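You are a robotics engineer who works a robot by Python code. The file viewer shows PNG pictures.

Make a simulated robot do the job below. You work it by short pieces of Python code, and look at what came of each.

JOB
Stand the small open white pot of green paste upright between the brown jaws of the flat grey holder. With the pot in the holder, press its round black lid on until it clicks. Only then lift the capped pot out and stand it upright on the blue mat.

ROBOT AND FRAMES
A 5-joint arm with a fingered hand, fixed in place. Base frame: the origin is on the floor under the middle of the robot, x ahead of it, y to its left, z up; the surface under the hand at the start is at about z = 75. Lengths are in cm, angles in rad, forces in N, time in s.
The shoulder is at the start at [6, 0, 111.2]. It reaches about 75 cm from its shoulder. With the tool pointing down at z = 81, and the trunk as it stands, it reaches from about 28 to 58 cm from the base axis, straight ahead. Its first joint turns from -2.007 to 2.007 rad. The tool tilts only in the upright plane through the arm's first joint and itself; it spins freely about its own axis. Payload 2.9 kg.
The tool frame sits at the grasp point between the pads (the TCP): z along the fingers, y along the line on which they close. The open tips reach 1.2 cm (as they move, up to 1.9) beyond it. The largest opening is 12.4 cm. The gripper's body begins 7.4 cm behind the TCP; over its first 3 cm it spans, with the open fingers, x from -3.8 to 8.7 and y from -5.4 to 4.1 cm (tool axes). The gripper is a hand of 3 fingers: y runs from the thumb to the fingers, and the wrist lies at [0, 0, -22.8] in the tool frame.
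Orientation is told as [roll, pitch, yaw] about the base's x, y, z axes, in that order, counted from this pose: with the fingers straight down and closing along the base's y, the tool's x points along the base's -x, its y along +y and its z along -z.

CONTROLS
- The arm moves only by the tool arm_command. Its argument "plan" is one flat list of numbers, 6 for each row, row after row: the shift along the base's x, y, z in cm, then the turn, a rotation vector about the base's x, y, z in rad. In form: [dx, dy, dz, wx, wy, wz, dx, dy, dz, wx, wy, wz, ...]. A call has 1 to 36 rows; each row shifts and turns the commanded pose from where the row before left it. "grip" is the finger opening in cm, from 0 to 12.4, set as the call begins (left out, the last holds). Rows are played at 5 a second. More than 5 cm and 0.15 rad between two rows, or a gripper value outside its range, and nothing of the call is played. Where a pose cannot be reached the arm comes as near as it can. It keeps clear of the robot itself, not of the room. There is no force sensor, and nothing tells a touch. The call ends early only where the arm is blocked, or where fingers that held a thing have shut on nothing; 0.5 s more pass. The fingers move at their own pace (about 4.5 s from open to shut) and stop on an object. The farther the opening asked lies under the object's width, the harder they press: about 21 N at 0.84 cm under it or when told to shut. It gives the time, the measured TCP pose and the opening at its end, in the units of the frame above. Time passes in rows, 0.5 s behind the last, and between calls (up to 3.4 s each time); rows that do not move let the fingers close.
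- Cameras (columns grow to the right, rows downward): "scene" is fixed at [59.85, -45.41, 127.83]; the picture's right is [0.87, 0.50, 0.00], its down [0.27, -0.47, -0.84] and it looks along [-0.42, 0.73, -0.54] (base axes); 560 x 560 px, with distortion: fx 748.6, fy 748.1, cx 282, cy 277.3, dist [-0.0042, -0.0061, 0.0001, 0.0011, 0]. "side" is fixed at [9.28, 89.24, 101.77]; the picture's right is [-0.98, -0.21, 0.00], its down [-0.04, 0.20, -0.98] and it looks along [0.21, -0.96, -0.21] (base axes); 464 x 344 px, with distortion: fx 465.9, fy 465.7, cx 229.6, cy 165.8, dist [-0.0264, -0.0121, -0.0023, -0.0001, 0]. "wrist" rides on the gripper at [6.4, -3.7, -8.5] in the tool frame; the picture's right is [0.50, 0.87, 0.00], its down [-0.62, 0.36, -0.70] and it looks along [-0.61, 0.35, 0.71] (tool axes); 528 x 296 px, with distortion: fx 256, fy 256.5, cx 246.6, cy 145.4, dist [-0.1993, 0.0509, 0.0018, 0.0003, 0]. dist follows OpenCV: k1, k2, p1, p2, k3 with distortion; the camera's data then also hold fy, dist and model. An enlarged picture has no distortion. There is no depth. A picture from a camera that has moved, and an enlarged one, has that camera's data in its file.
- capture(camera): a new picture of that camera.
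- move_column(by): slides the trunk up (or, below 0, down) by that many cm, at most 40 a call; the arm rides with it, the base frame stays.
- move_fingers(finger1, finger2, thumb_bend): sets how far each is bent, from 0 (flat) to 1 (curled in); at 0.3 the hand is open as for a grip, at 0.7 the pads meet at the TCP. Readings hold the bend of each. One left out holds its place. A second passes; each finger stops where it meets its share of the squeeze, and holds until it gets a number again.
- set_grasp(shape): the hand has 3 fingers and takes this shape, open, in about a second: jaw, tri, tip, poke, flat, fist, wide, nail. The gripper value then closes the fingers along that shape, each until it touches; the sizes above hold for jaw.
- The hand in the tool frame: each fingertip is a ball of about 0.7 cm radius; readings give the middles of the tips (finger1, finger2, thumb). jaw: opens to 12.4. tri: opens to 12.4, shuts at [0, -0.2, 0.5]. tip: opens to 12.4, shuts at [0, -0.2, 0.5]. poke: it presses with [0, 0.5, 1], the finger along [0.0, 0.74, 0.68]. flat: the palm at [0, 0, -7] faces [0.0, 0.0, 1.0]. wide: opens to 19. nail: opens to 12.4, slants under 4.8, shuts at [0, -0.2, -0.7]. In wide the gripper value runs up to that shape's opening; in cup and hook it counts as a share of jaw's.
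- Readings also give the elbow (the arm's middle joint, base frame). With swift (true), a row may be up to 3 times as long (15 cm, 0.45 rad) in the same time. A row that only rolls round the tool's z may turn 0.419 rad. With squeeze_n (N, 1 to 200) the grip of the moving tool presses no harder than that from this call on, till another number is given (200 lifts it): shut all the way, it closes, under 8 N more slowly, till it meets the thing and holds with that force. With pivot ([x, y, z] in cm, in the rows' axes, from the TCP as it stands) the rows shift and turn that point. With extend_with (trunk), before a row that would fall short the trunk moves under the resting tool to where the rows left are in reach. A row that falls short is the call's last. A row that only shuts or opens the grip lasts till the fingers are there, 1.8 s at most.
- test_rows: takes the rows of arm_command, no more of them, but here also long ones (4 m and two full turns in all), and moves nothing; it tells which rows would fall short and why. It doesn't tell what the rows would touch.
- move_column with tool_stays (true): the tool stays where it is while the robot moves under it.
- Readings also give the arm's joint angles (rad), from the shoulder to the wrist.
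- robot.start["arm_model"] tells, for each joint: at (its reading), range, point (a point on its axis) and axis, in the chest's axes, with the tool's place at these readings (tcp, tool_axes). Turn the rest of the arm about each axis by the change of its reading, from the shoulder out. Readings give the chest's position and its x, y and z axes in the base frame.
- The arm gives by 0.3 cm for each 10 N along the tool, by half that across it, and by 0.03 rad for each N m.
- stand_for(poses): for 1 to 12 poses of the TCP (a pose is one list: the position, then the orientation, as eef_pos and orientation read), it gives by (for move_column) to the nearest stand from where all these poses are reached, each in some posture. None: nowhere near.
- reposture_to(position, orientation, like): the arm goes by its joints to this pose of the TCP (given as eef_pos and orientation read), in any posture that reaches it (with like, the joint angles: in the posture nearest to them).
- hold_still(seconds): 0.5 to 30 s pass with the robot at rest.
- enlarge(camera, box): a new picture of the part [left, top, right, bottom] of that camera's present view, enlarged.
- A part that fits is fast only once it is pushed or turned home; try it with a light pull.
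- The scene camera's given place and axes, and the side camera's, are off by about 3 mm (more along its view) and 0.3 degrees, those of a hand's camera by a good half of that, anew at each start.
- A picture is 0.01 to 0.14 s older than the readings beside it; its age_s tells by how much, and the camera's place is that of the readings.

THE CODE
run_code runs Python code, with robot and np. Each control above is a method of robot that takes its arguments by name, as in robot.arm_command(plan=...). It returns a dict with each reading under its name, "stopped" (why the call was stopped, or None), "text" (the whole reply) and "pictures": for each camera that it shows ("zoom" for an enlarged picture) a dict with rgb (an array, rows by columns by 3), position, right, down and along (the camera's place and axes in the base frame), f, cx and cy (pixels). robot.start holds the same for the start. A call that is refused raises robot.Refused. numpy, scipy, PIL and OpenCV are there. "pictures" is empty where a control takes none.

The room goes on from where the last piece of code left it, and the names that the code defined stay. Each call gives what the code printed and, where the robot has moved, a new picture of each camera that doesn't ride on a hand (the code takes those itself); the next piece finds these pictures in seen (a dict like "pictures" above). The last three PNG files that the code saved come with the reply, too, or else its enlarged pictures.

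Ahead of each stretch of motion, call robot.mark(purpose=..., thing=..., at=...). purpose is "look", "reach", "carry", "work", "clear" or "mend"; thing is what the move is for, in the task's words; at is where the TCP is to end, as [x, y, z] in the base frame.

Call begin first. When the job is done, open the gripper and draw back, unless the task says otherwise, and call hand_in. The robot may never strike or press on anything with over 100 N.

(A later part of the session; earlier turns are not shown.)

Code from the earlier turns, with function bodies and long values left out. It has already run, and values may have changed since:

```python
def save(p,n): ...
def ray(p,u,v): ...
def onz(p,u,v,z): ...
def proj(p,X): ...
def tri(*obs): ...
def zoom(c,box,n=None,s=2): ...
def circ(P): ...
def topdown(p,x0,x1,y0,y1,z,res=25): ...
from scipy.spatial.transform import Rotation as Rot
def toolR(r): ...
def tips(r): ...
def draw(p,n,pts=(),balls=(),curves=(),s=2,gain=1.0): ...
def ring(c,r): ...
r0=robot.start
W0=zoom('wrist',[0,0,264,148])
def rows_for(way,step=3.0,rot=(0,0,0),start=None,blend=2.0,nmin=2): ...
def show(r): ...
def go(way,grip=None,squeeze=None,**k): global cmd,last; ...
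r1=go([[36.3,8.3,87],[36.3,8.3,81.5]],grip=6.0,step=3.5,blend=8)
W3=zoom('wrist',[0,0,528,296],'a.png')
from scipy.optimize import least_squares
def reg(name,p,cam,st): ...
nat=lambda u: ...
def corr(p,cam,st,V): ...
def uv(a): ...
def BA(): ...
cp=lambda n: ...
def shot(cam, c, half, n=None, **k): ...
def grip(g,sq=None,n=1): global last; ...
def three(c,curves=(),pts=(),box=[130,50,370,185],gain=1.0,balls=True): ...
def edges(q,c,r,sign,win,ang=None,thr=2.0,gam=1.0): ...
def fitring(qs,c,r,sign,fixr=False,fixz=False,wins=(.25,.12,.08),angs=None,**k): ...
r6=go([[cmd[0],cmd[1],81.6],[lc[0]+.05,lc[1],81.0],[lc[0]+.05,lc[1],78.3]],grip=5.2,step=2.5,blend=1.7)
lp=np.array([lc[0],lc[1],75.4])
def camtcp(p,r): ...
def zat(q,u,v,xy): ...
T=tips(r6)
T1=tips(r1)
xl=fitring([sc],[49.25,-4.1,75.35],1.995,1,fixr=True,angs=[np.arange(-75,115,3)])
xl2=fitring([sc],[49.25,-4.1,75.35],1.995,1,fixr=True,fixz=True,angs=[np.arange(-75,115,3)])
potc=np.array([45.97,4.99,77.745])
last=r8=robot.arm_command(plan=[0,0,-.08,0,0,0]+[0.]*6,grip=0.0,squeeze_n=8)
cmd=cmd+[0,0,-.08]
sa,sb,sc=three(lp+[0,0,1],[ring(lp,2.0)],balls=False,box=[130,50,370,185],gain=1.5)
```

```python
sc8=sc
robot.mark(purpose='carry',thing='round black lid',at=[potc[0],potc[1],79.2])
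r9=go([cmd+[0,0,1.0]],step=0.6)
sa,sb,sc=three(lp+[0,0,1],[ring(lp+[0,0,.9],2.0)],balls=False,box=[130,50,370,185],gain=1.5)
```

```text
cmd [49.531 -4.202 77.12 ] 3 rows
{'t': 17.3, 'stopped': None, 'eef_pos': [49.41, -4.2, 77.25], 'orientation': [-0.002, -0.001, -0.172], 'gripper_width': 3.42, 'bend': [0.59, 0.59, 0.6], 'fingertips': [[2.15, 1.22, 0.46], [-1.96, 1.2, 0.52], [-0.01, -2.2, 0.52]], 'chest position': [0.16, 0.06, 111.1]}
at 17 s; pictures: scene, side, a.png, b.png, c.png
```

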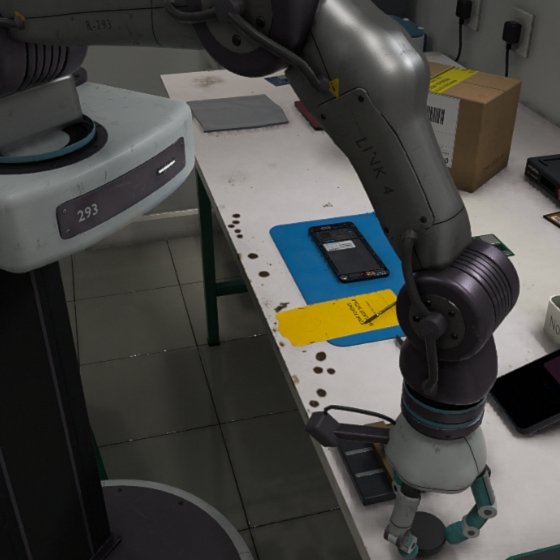

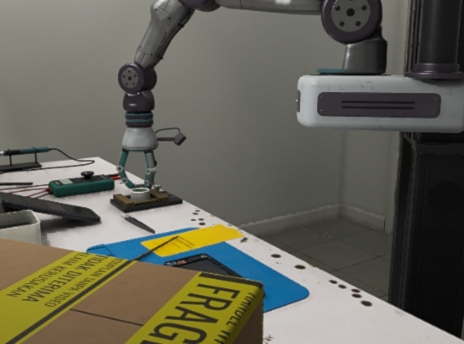

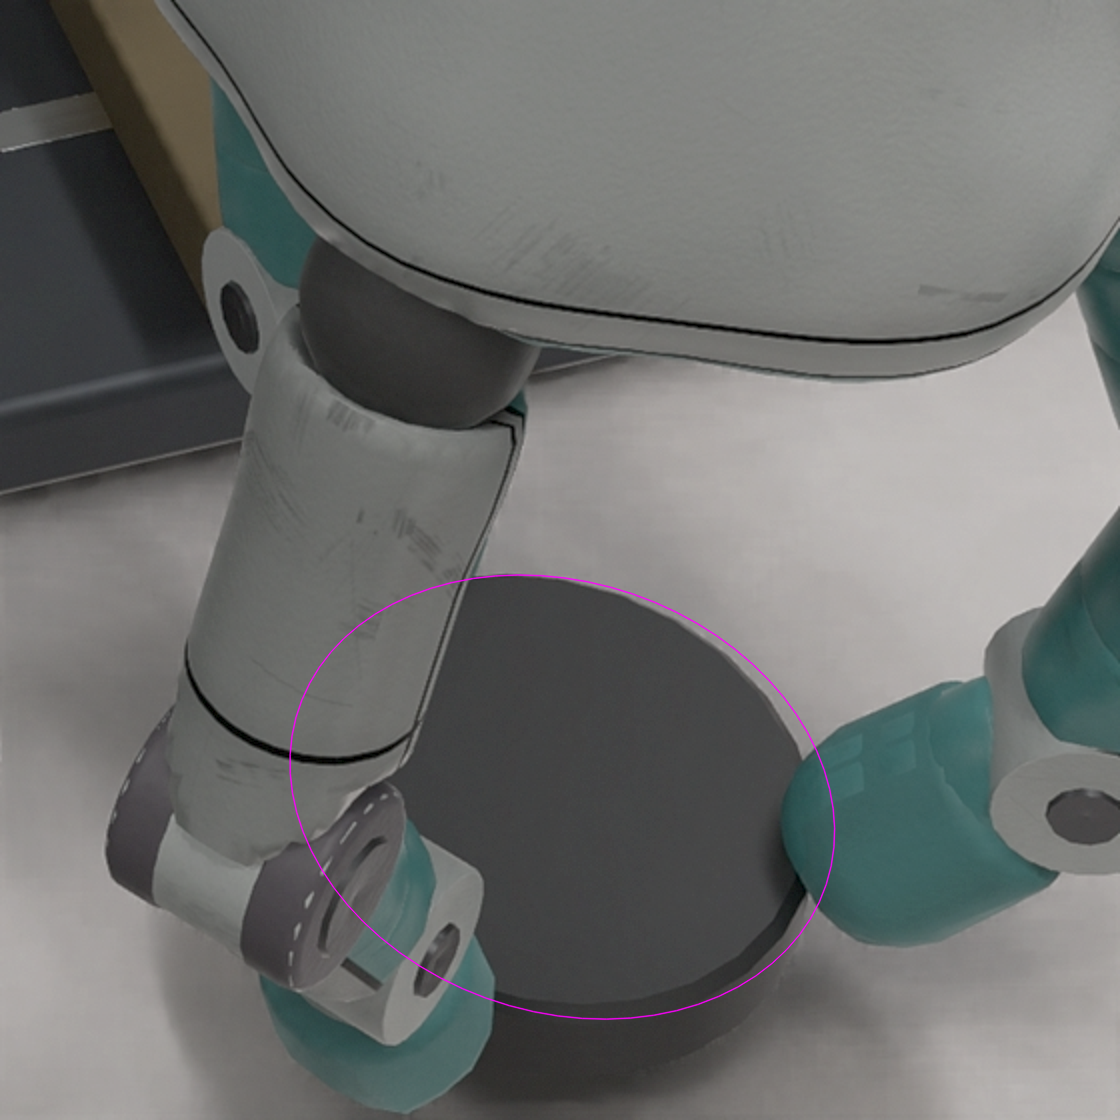

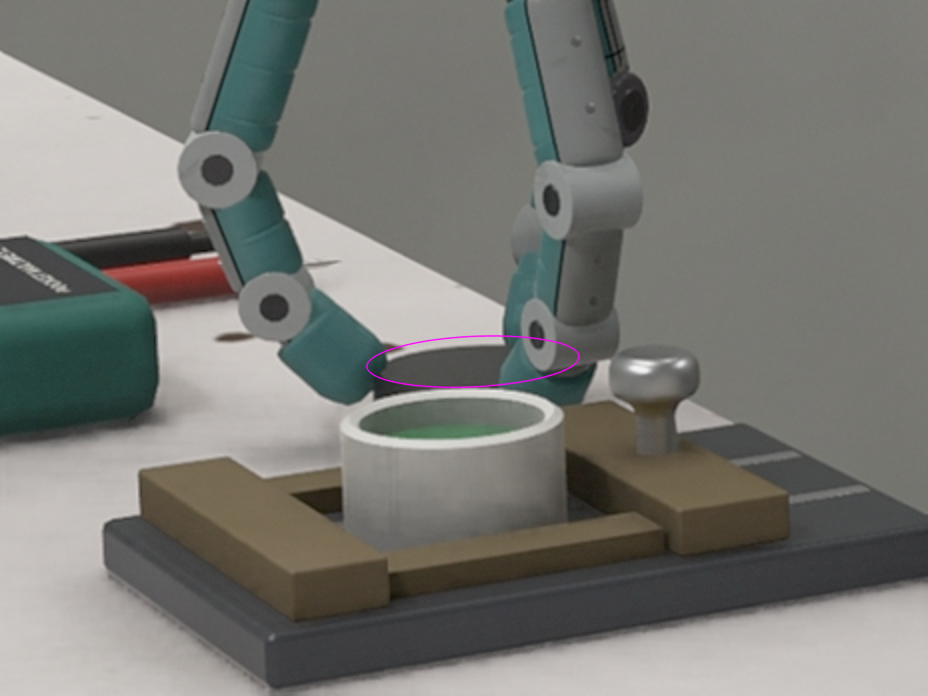

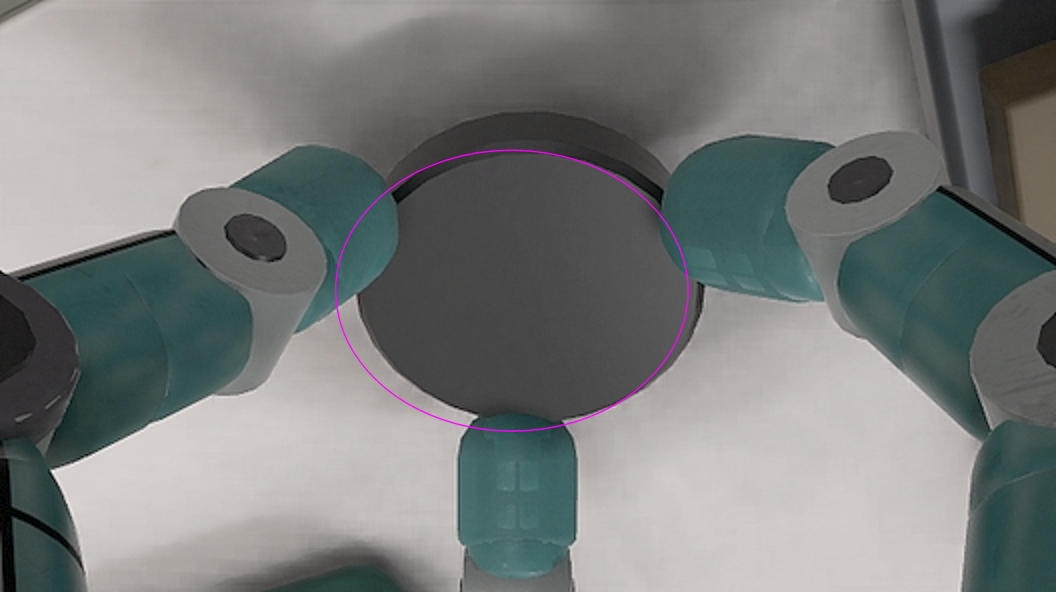

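```python
sc9=sc
r10=go([[cmd[0],cmd[1],80.9],[46.07,4.98,80.9],[46.07,4.98,79.85]],step=2.4,blend=1.8)
lp=np.array([potc[0],potc[1],78.85])
sa,sb,sc=three(lp,[ring(lp,2.0),ring(potc,1.9)],balls=False,box=[130,50,370,185],gain=1.5)
```

```text
cmd [46.07  4.98 79.85] 9 rows
{'t': 19.6, 'stopped': None, 'eef_pos': [45.89, 4.98, 79.96], 'orientation': [-0.002, -0.001, -0.172], 'gripper_width': 3.42, 'bend': [0.59, 0.59, 0.6], 'fingertips': [[2.15, 1.22, 0.46], [-1.96, 1.2, 0.52], [-0.01, -2.2, 0.52]], 'chest position': [0.15, 0.11, 111.1]}
at 20 s; pictures: scene, side, a.png, b.png, c.png
```

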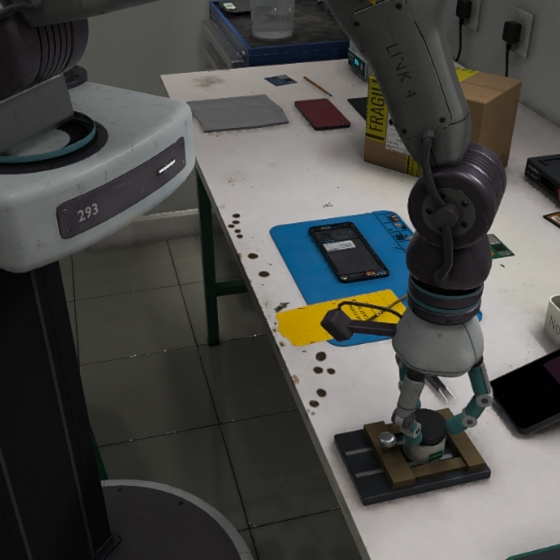

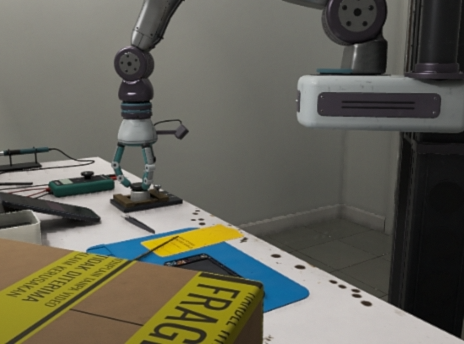

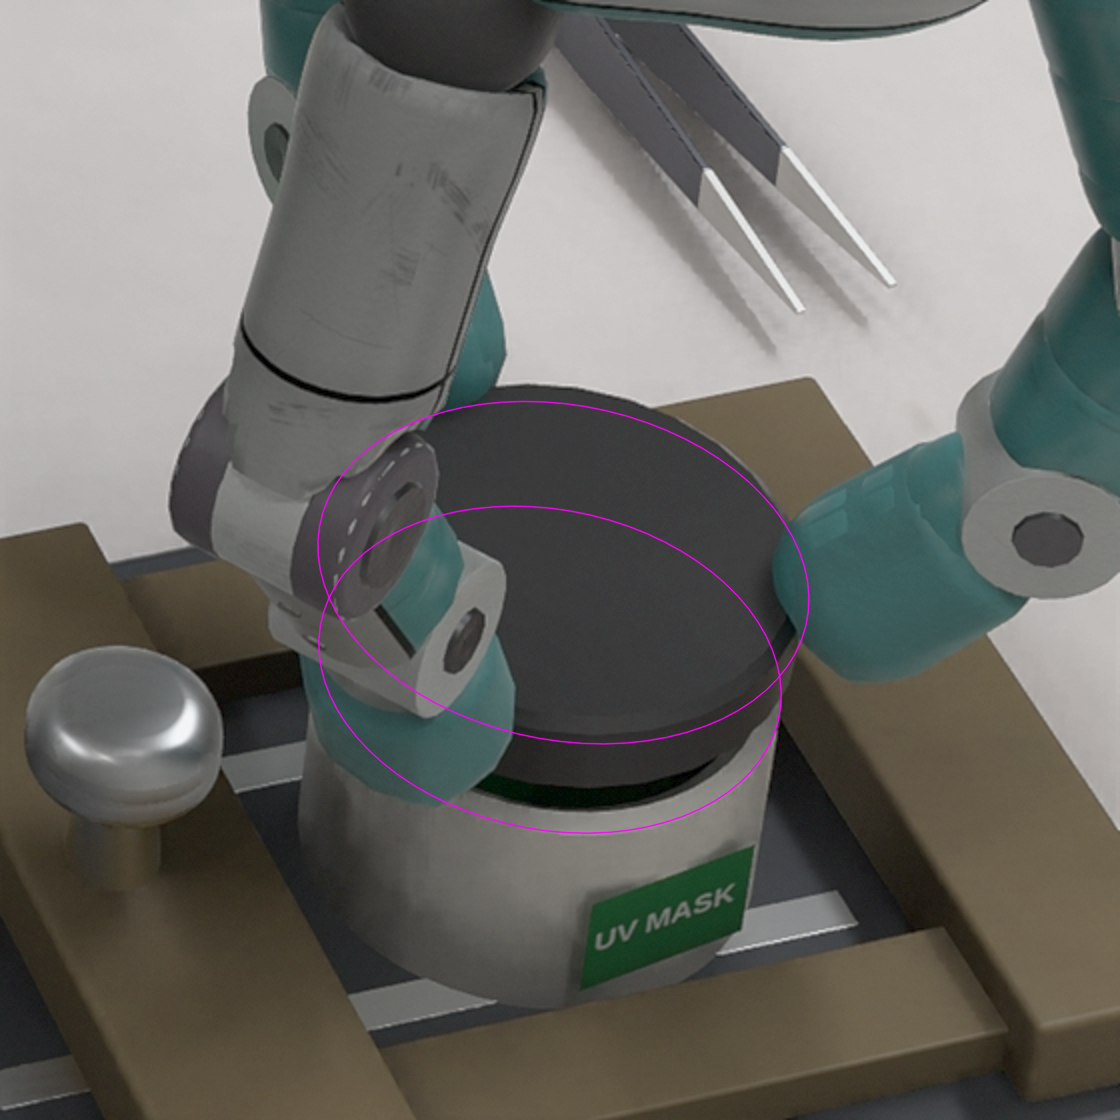

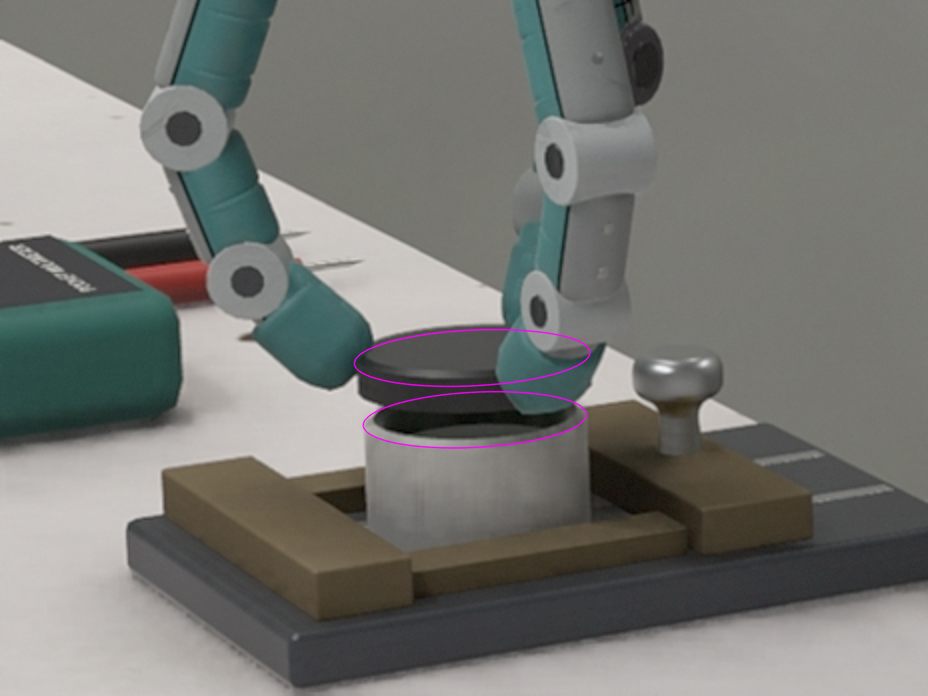

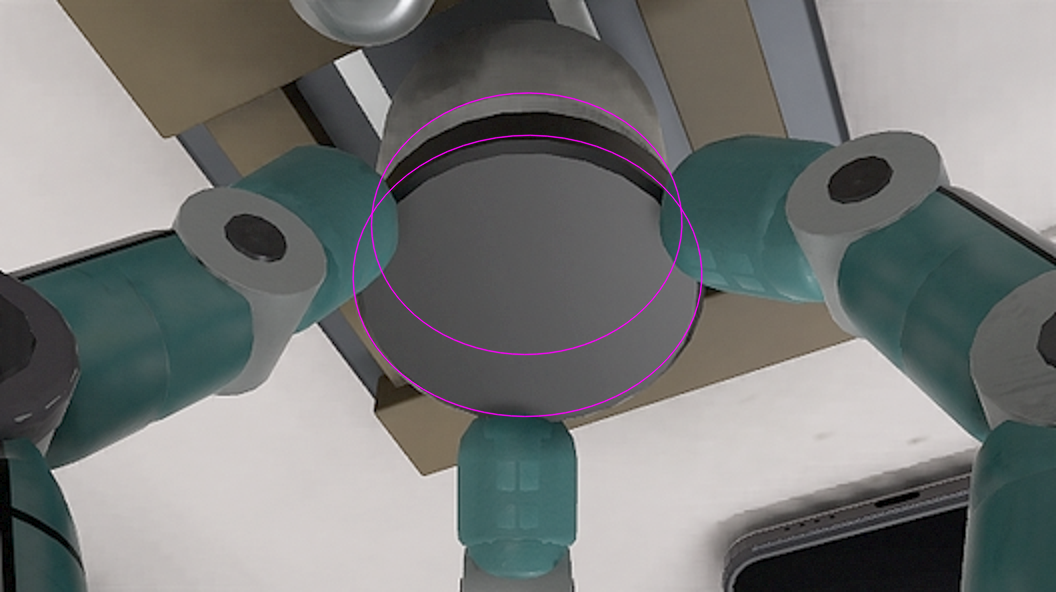

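```python
# fit lid: top chamfer edge (r 2.0 at +0.6), bottom edge (r 2.0), top face (r 1.9 at +0.7)
def lidcurves(x):
    R=Rot.from_rotvec([x[3],x[4],0]).as_matrix();a=np.linspace(0,2*np.pi,361)
    f=lambda r,h:x[:3]+np.stack([r*np.cos(a),r*np.sin(a),0*a+h],1)@R.T
    return {'b':f(1.99,0),'e':f(1.995,.6),'t':f(1.9,.7)}
def fitlid(obs,x0,tilt=True):
    def res(x):
        C_=lidcurves(x);o=[x[3:]*(0.05 if tilt else 100)]
        for q,k,E_,s_ in obs:
            if not len(E_): continue
            U=proj(q,C_[k]);T=np.diff(U,axis=0);T/=np.linalg.norm(T,axis=1)[:,None];Um=(U[1:]+U[:-1])/2
            i=np.linalg.norm(E_[:,None]-Um[None],axis=2).argmin(1);d=E_-Um[i];o.append((d[:,0]*T[i,1]-d[:,1]*T[i,0])/s_)
        return np.concatenate(o)
    s=least_squares(res,x0,loss='cauchy',f_scale=.02);print('lid',s.x,np.median(np.abs(s.fun)),[len(o[2]) for o in obs]);return s.x
c0=np.array([45.96,5.04,78.35])
obs=[(sa,'e',*edges(sa,c0+[0,0,.6],2,1,.15,np.arange(50,115,3))),(sa,'b',*edges(sa,c0,2,-1,.12,np.arange(280,325,3),thr=.5)),(sa,'b',*edges(sa,c0,2,1,.12,np.arange(340,375,3))),
(sb,'t',*edges(sb,c0+[0,0,.7],1.9,1,.15,np.arange(285,360,3))),(sb,'b',*edges(sb,c0,2,-1,.12,np.arange(65,120,3),thr=.3))]
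x=fitlid(obs,np.r_[c0,0,0],False);x2=fitlid(obs,np.r_[c0,0,0],True)
# wrist view: lid against pot
xp=fitring([sc],[46.05,5.05,77.65],1.9,-1,fixr=True,fixz=True,angs=[np.arange(160,240,2)],wins=(.12,.08),thr=.5)
xb=fitring([sc],[46.05,5.05,75.75],1.9,-1,fixr=True,fixz=True,angs=[np.r_[np.arange(150,165,2),np.arange(195,250,2)]],wins=(.2,.08),thr=.5)
xl=fitring([sc],[46.05,5.05,x[2]],1.99,1,fixr=True,fixz=True,angs=[np.arange(150,250,2)])
draw(sa,'a.png',curves=list(lidcurves(x).values()),gain=2);draw(sb,'b.png',curves=list(lidcurves(x).values()),gain=2)
```

```text
lid [45.931  5.045 78.308  0.     0.   ] 0.019227071002747197 [21, 15, 8, 25, 19]
lid [45.909  5.034 78.34   0.027  0.008] 0.004020155646772576 [21, 15, 8, 25, 19]
fit [46.005  5.04  77.65   1.9  ] n [38] med 0.0191
fit [45.907  5.294 75.75   1.9  ] n [21] med 0.0179
fit [45.974  5.014 78.308  1.99 ] n [50] med 0.0036
at 20 s; pictures: a.png, b.png
```

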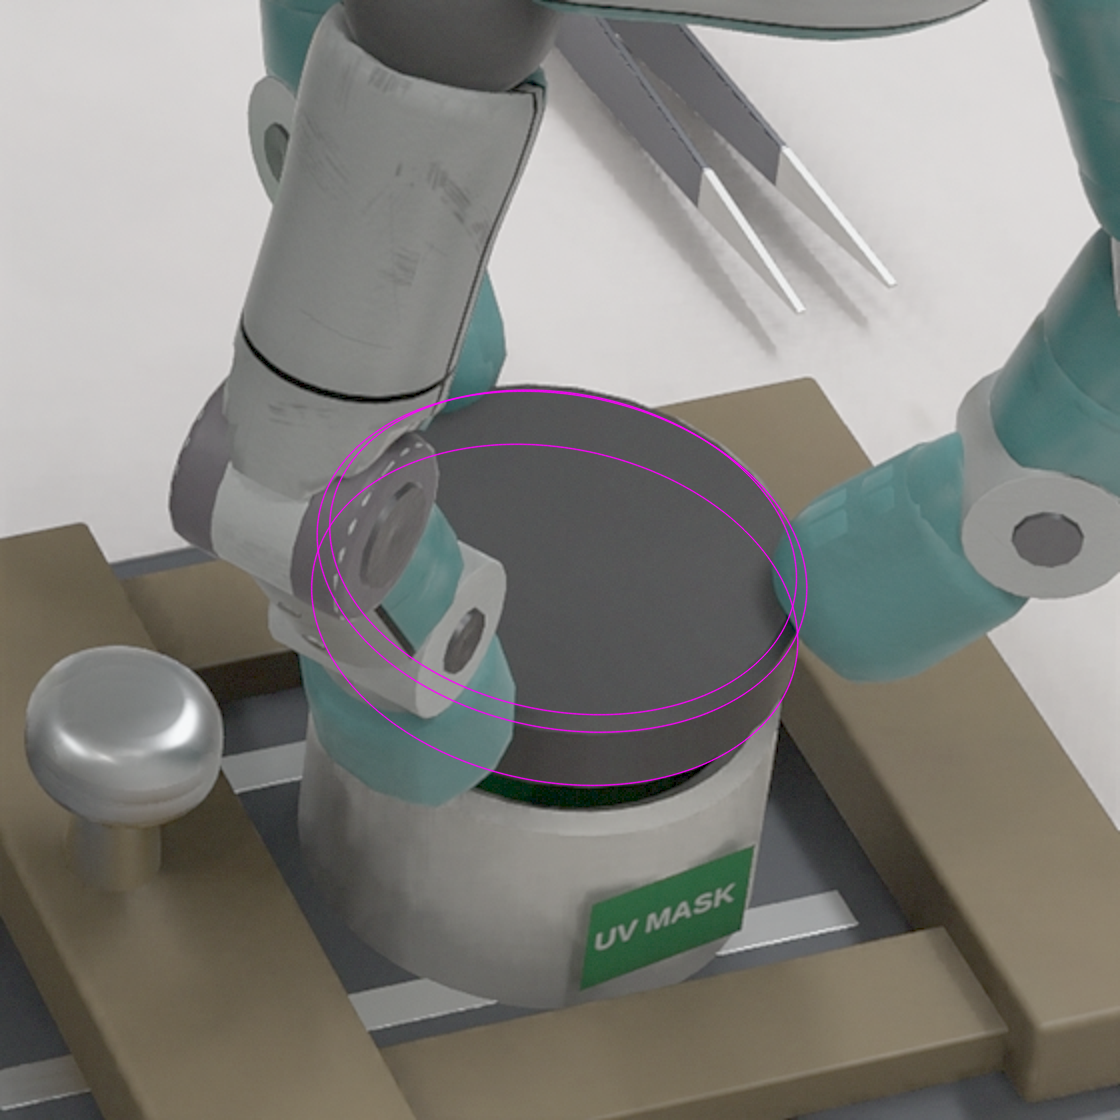

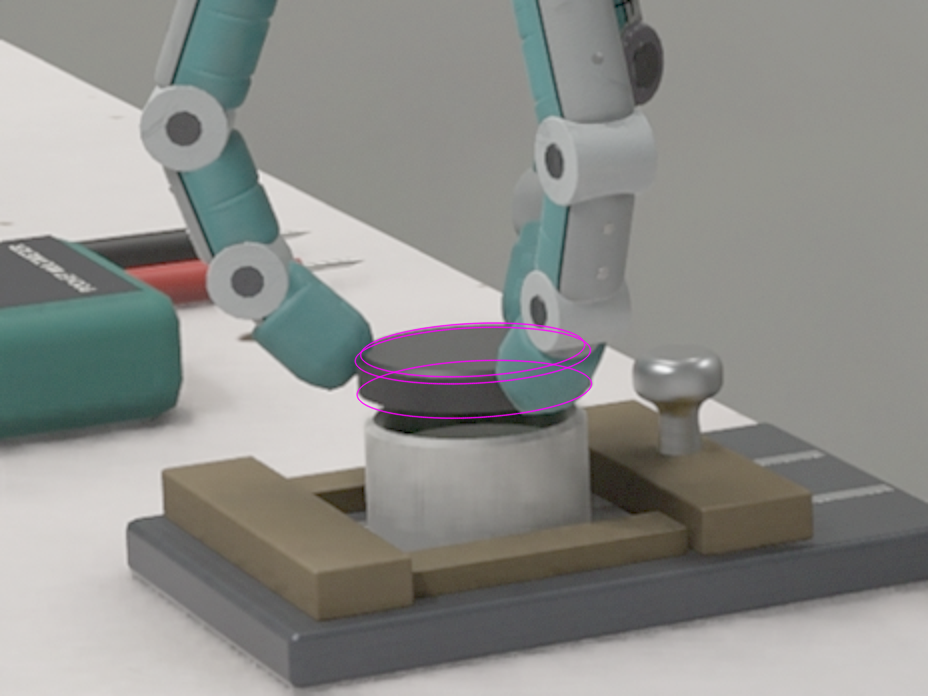

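```python
def measure_lid(c0,sa,sb):
    c0=np.array(c0,float)
    for w_ in (.25,.1):
        obs=[(sa,'e',*edges(sa,c0+[0,0,.6],2,1,w_,np.arange(50,115,3),thr=.5)),(sa,'b',*edges(sa,c0,2,1,w_,np.arange(285,365,3),thr=.5)),
        (sb,'t',*edges(sb,c0+[0,0,.7],1.9,1,w_,np.arange(285,360,3))),(sb,'b',*edges(sb,c0,2,1,w_,np.arange(45,115,3),thr=.5))]
        x=fitlid(obs,np.r_[c0,0,0],True);c0=x[:3]
    return x
r11=go([cmd+[.05,-.04,-.8]],step=0.4)
lp=np.array([potc[0],potc[1],78.35])
sa,sb,sc=three(lp,[],balls=False,box=[130,50,370,185],gain=1.5)
x=measure_lid(potc,sa,sb)
```

```text
cmd [46.12  4.94 79.05] 4 rows
{'t': 20.6, 'stopped': None, 'eef_pos': [45.96, 4.89, 79.43], 'orientation': [-0.002, 0.001, -0.17], 'gripper_width': 3.39, 'bend': [0.58, 0.59, 0.6], 'fingertips': [[2.21, 1.26, 0.48], [-1.96, 1.2, 0.52], [-0.01, -2.2, 0.52]], 'chest position': [0.04, 0.18, 111.05]}
lid [46.007  5.004 77.797 -0.007 -0.015] 0.007451075802041841 [20, 26, 23, 24]
lid [46.005  5.004 77.795 -0.007 -0.016] 0.007343629804023048 [18, 27, 25, 24]
at 21 s; pictures: scene, side, a.png, b.png, c.png
```

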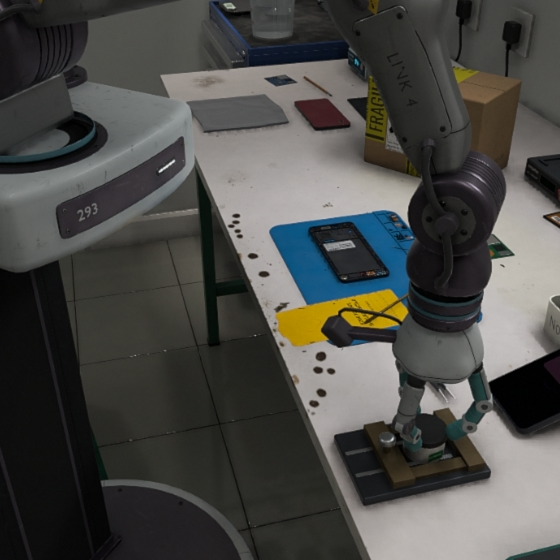

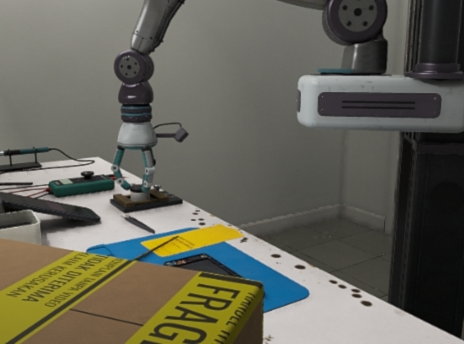

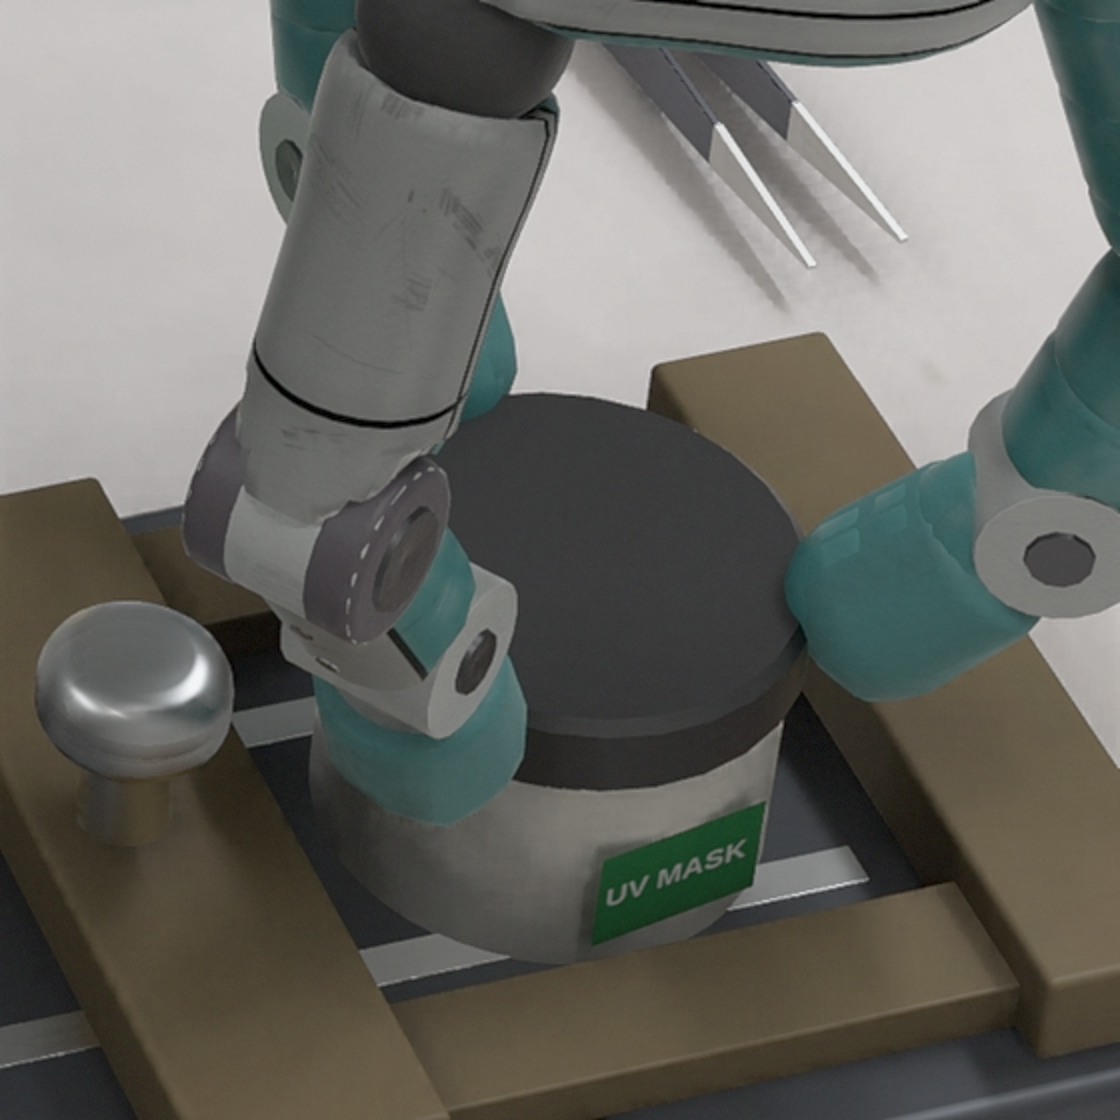

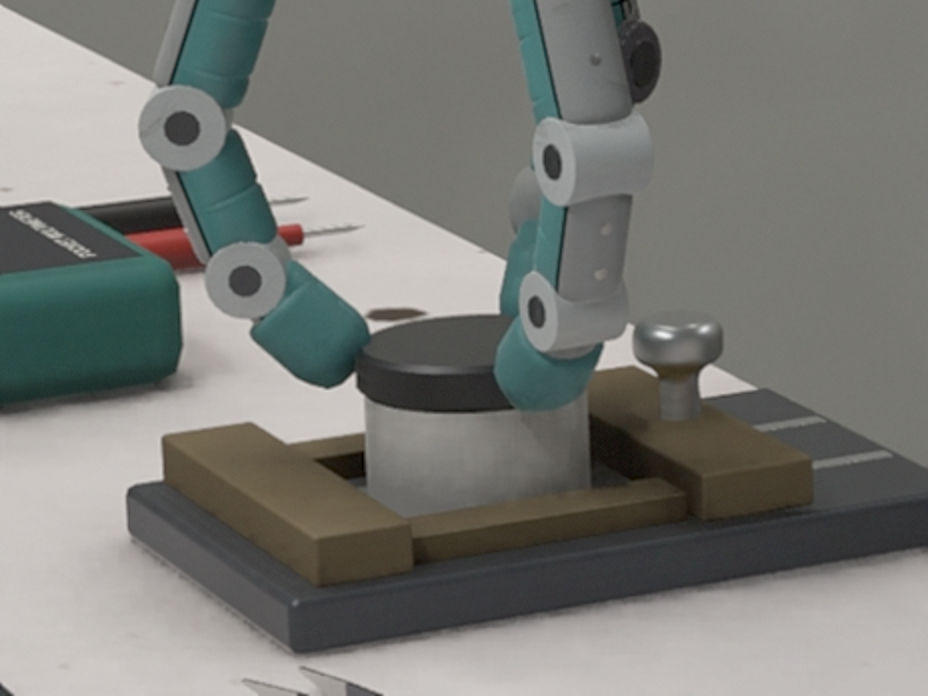

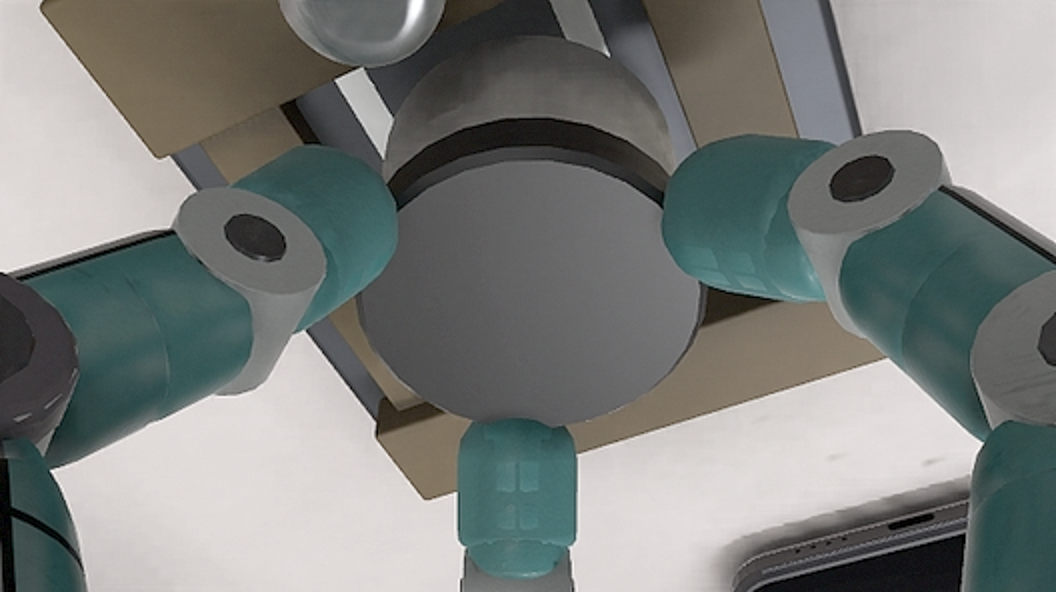

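```python
robot.mark(purpose='work',thing='round black lid',at=[46.0,4.95,79.0])
r12=go([cmd+[0,0,-.6]],step=0.3,squeeze=14)
sa,sb,sc=three(lp,[],balls=False,box=[130,50,370,185],gain=1.5)
x=measure_lid([potc[0],potc[1],77.795+r12['eef_pos'][2]-79.43],sa,sb)
```

```text
cmd [46.12  4.94 78.45] 4 rows
{'t': 21.6, 'stopped': None, 'eef_pos': [45.99, 4.9, 78.98], 'orientation': [0.0, -0.001, -0.17], 'gripper_width': 3.48, 'bend': [0.59, 0.6, 0.59], 'fingertips': [[2.1, 1.21, 0.44], [-1.98, 1.22, 0.44], [-0.02, -2.2, 0.34]], 'chest position': [0.09, 0.13, 111.28]}
lid [45.86   5.338 77.398  0.002  0.056] 0.006146769475477961 [10, 14, 4, 2]
lid [45.887  5.282 77.427  0.004  0.026] 0.004470544249273196 [18, 24, 2, 6]
at 22 s; pictures: scene, side, a.png, b.png, c.png
```

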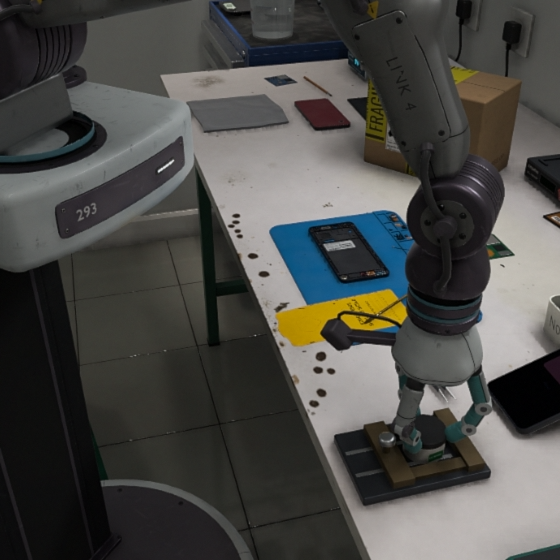

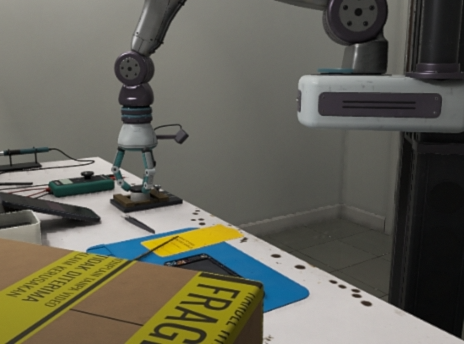

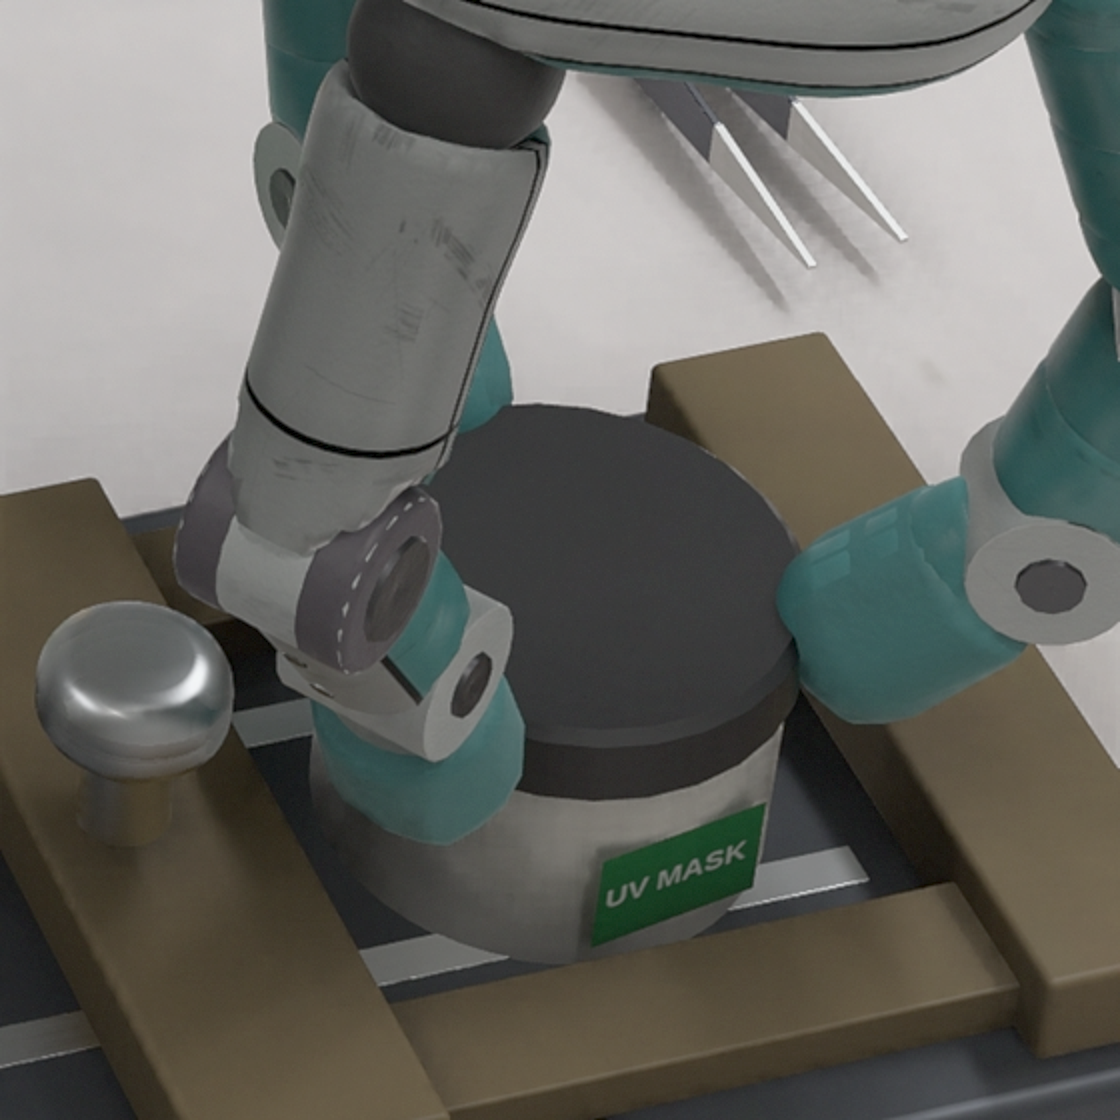

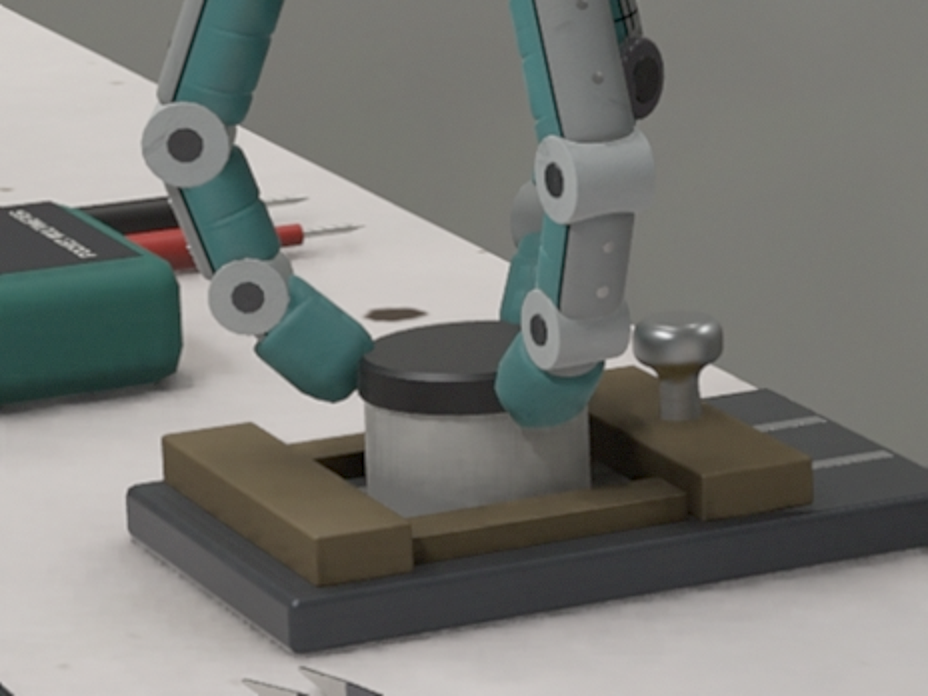

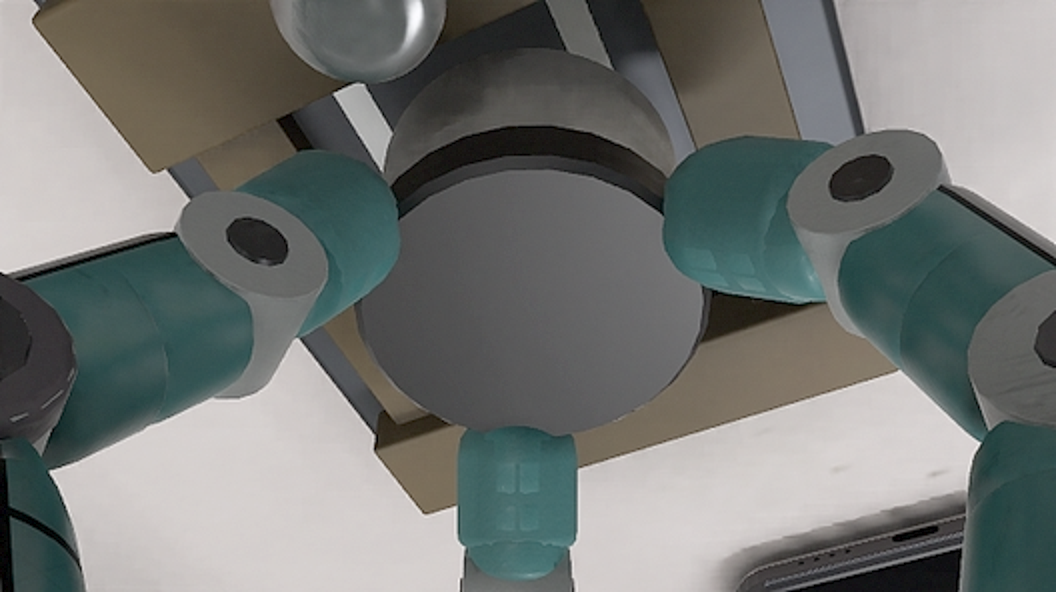

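```python
x=measure_lid([potc[0],potc[1],77.69],sa,sb)
s12=(sa,sb,sc)
print(r12['text'])
```

```text
lid [45.97   4.97  77.721 -0.     0.006] 0.003339625513980124 [20, 26, 25, 24]
lid [45.97   4.97  77.721 -0.     0.005] 0.003128898664823174 [18, 25, 25, 24]
t: 21.6
eef_pos: [45.99, 4.9, 78.98]
orientation: [0.0, -0.001, -0.17]
gripper_width: 3.48
shape: jaw
bend: [0.59, 0.6, 0.59]
fingertips: [[2.1, 1.21, 0.44], [-1.98, 1.22, 0.44], [-0.02, -2.2, 0.34]]
joint angles: [-0.119, 1.121, 0.0, 1.592, 0.0, 0.428, -1.283]
elbow: [33.55, 3.32, 120.98]
joints allow a turn about the tool's z of: [4.189, -1.571]
trunk travel left (down, up): [-65.3, 33.7]
chest position: [0.09, 0.13, 111.28]
chest axes: [[1.0, 0.0, 0.0004], [0.0, 1.0, -0.0012], [-0.0004, 0.0012, 1.0]]
at 22 s; pictures: none, as the robot has not moved
```

```python
r13=go([cmd+[0,0,-.45]],step=0.3)
sa,sb,sc=three(lp,[],balls=False,box=[130,50,370,185],gain=1.5)
x=measure_lid([potc[0],potc[1],77.69],sa,sb)
```

```text
cmd [46.12  4.94 78.  ] 3 rows
{'t': 22.3, 'stopped': None, 'eef_pos': [45.97, 4.71, 78.95], 'orientation': [0.0, -0.006, -0.171], 'gripper_width': 3.55, 'bend': [0.59, 0.6, 0.59], 'fingertips': [[2.1, 1.21, 0.44], [-1.98, 1.22, 0.44], [-0.02, -2.2, 0.34]], 'chest position': [-0.16, 0.1, 111.2]}
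lid [45.974  4.955 77.72   0.002  0.005] 0.0029361636118901383 [20, 26, 25, 24]
lid [45.974  4.952 77.722  0.001  0.007] 0.0029164209834482134 [18, 24, 25, 24]
at 22 s; pictures: scene, side, a.png, b.png, c.png
```

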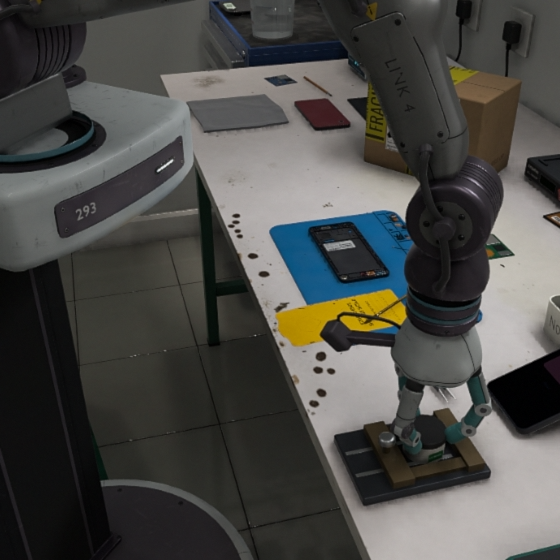

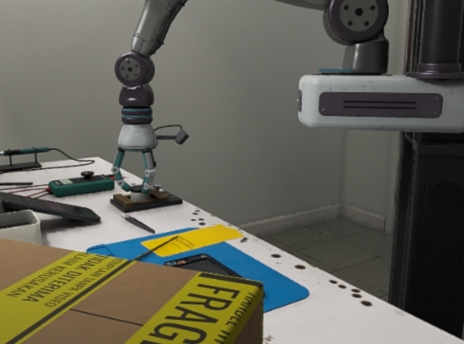

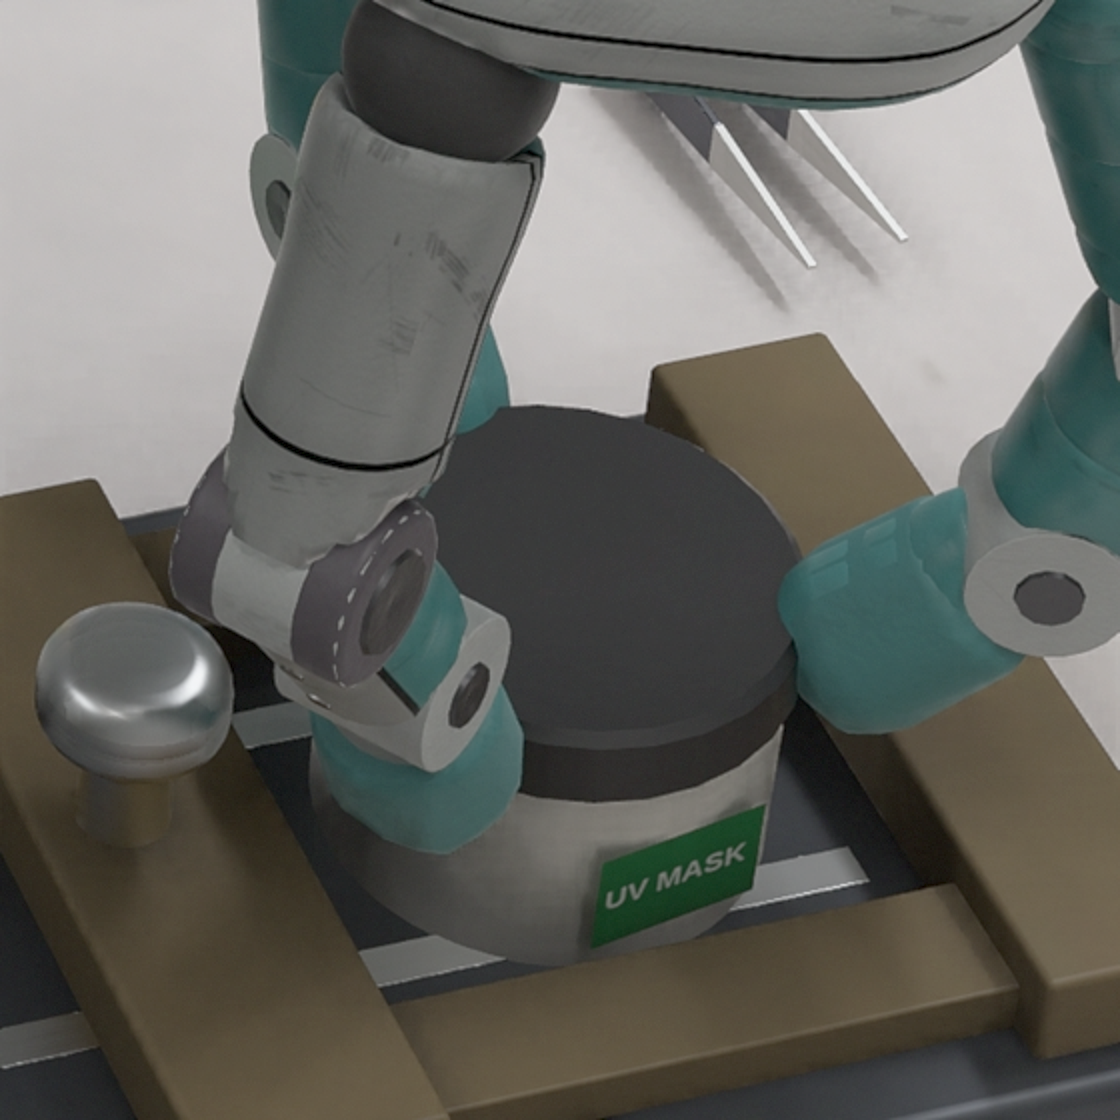

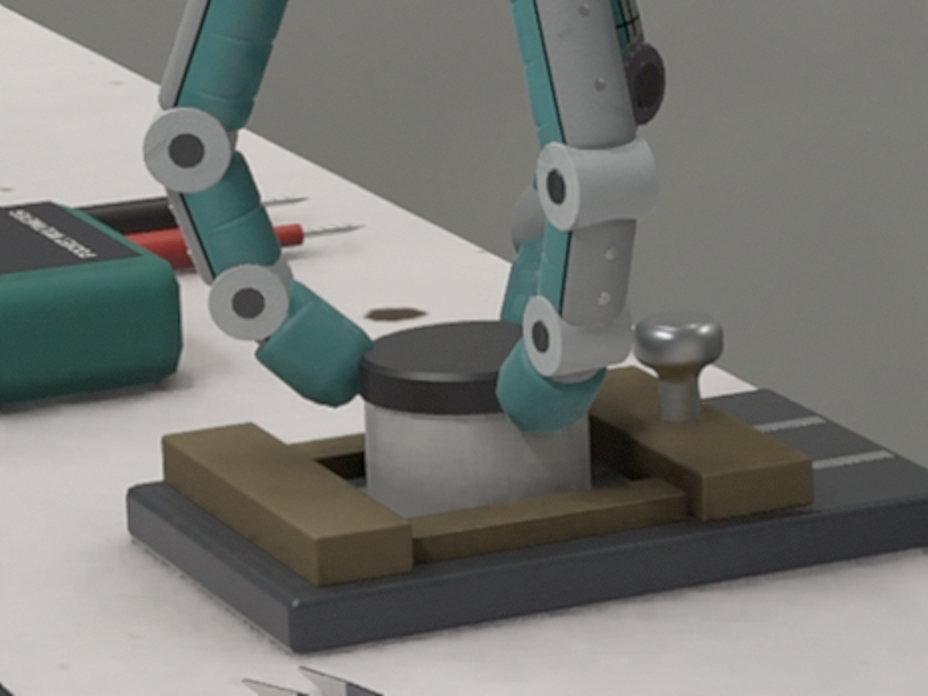

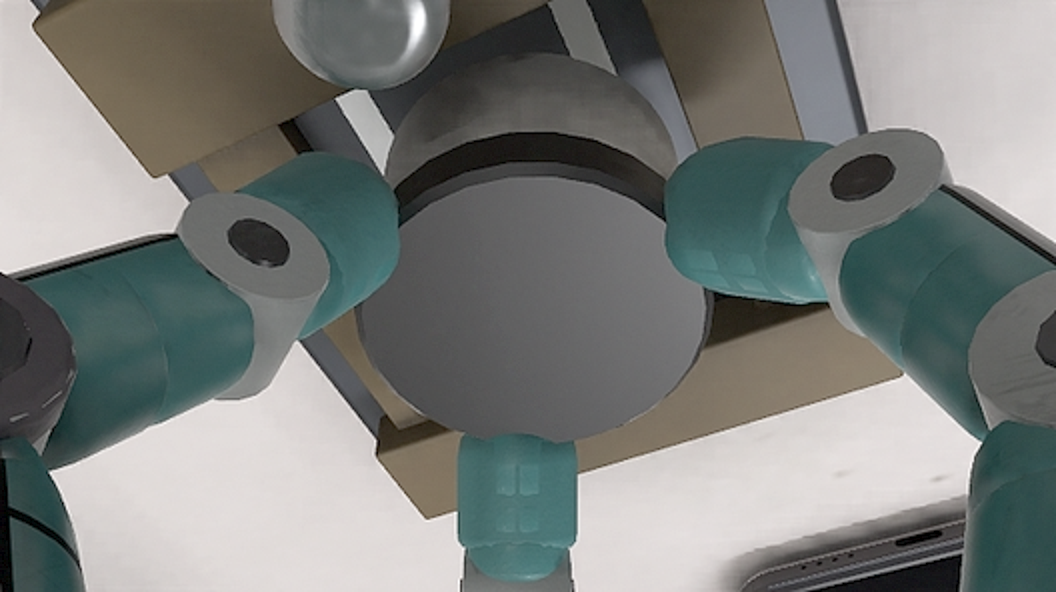

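```python
robot.mark(purpose='work',thing='round black lid',at=[46.05,4.95,79.4])
r14=go([[46.1,4.94,79.38]],step=0.5)
sa,sb,sc=three(lp,[],balls=False,box=[130,50,370,185],gain=1.5)
x=measure_lid([potc[0],potc[1],78.05],sa,sb)
```

```text
cmd [46.1   4.94 79.38] 5 rows
{'t': 23.8, 'stopped': None, 'eef_pos': [46.01, 4.79, 79.59], 'orientation': [-0.002, -0.001, -0.169], 'gripper_width': 3.24, 'bend': [0.61, 0.62, 0.61], 'fingertips': [[1.8, 1.01, 0.32], [-1.68, 1.02, 0.27], [-0.04, -1.8, 0.29]], 'chest position': [0.11, 0.12, 111.08]}
lid [46.072  4.785 78.296 -0.171  0.278] 0.047019788823508095 [15, 12, 10, 6]
lid [46.079  4.522 78.587 -0.07   0.212] 0.01221424053022015 [10, 6, 5, 3]
at 24 s; pictures: scene, side, a.png, b.png, c.png
```

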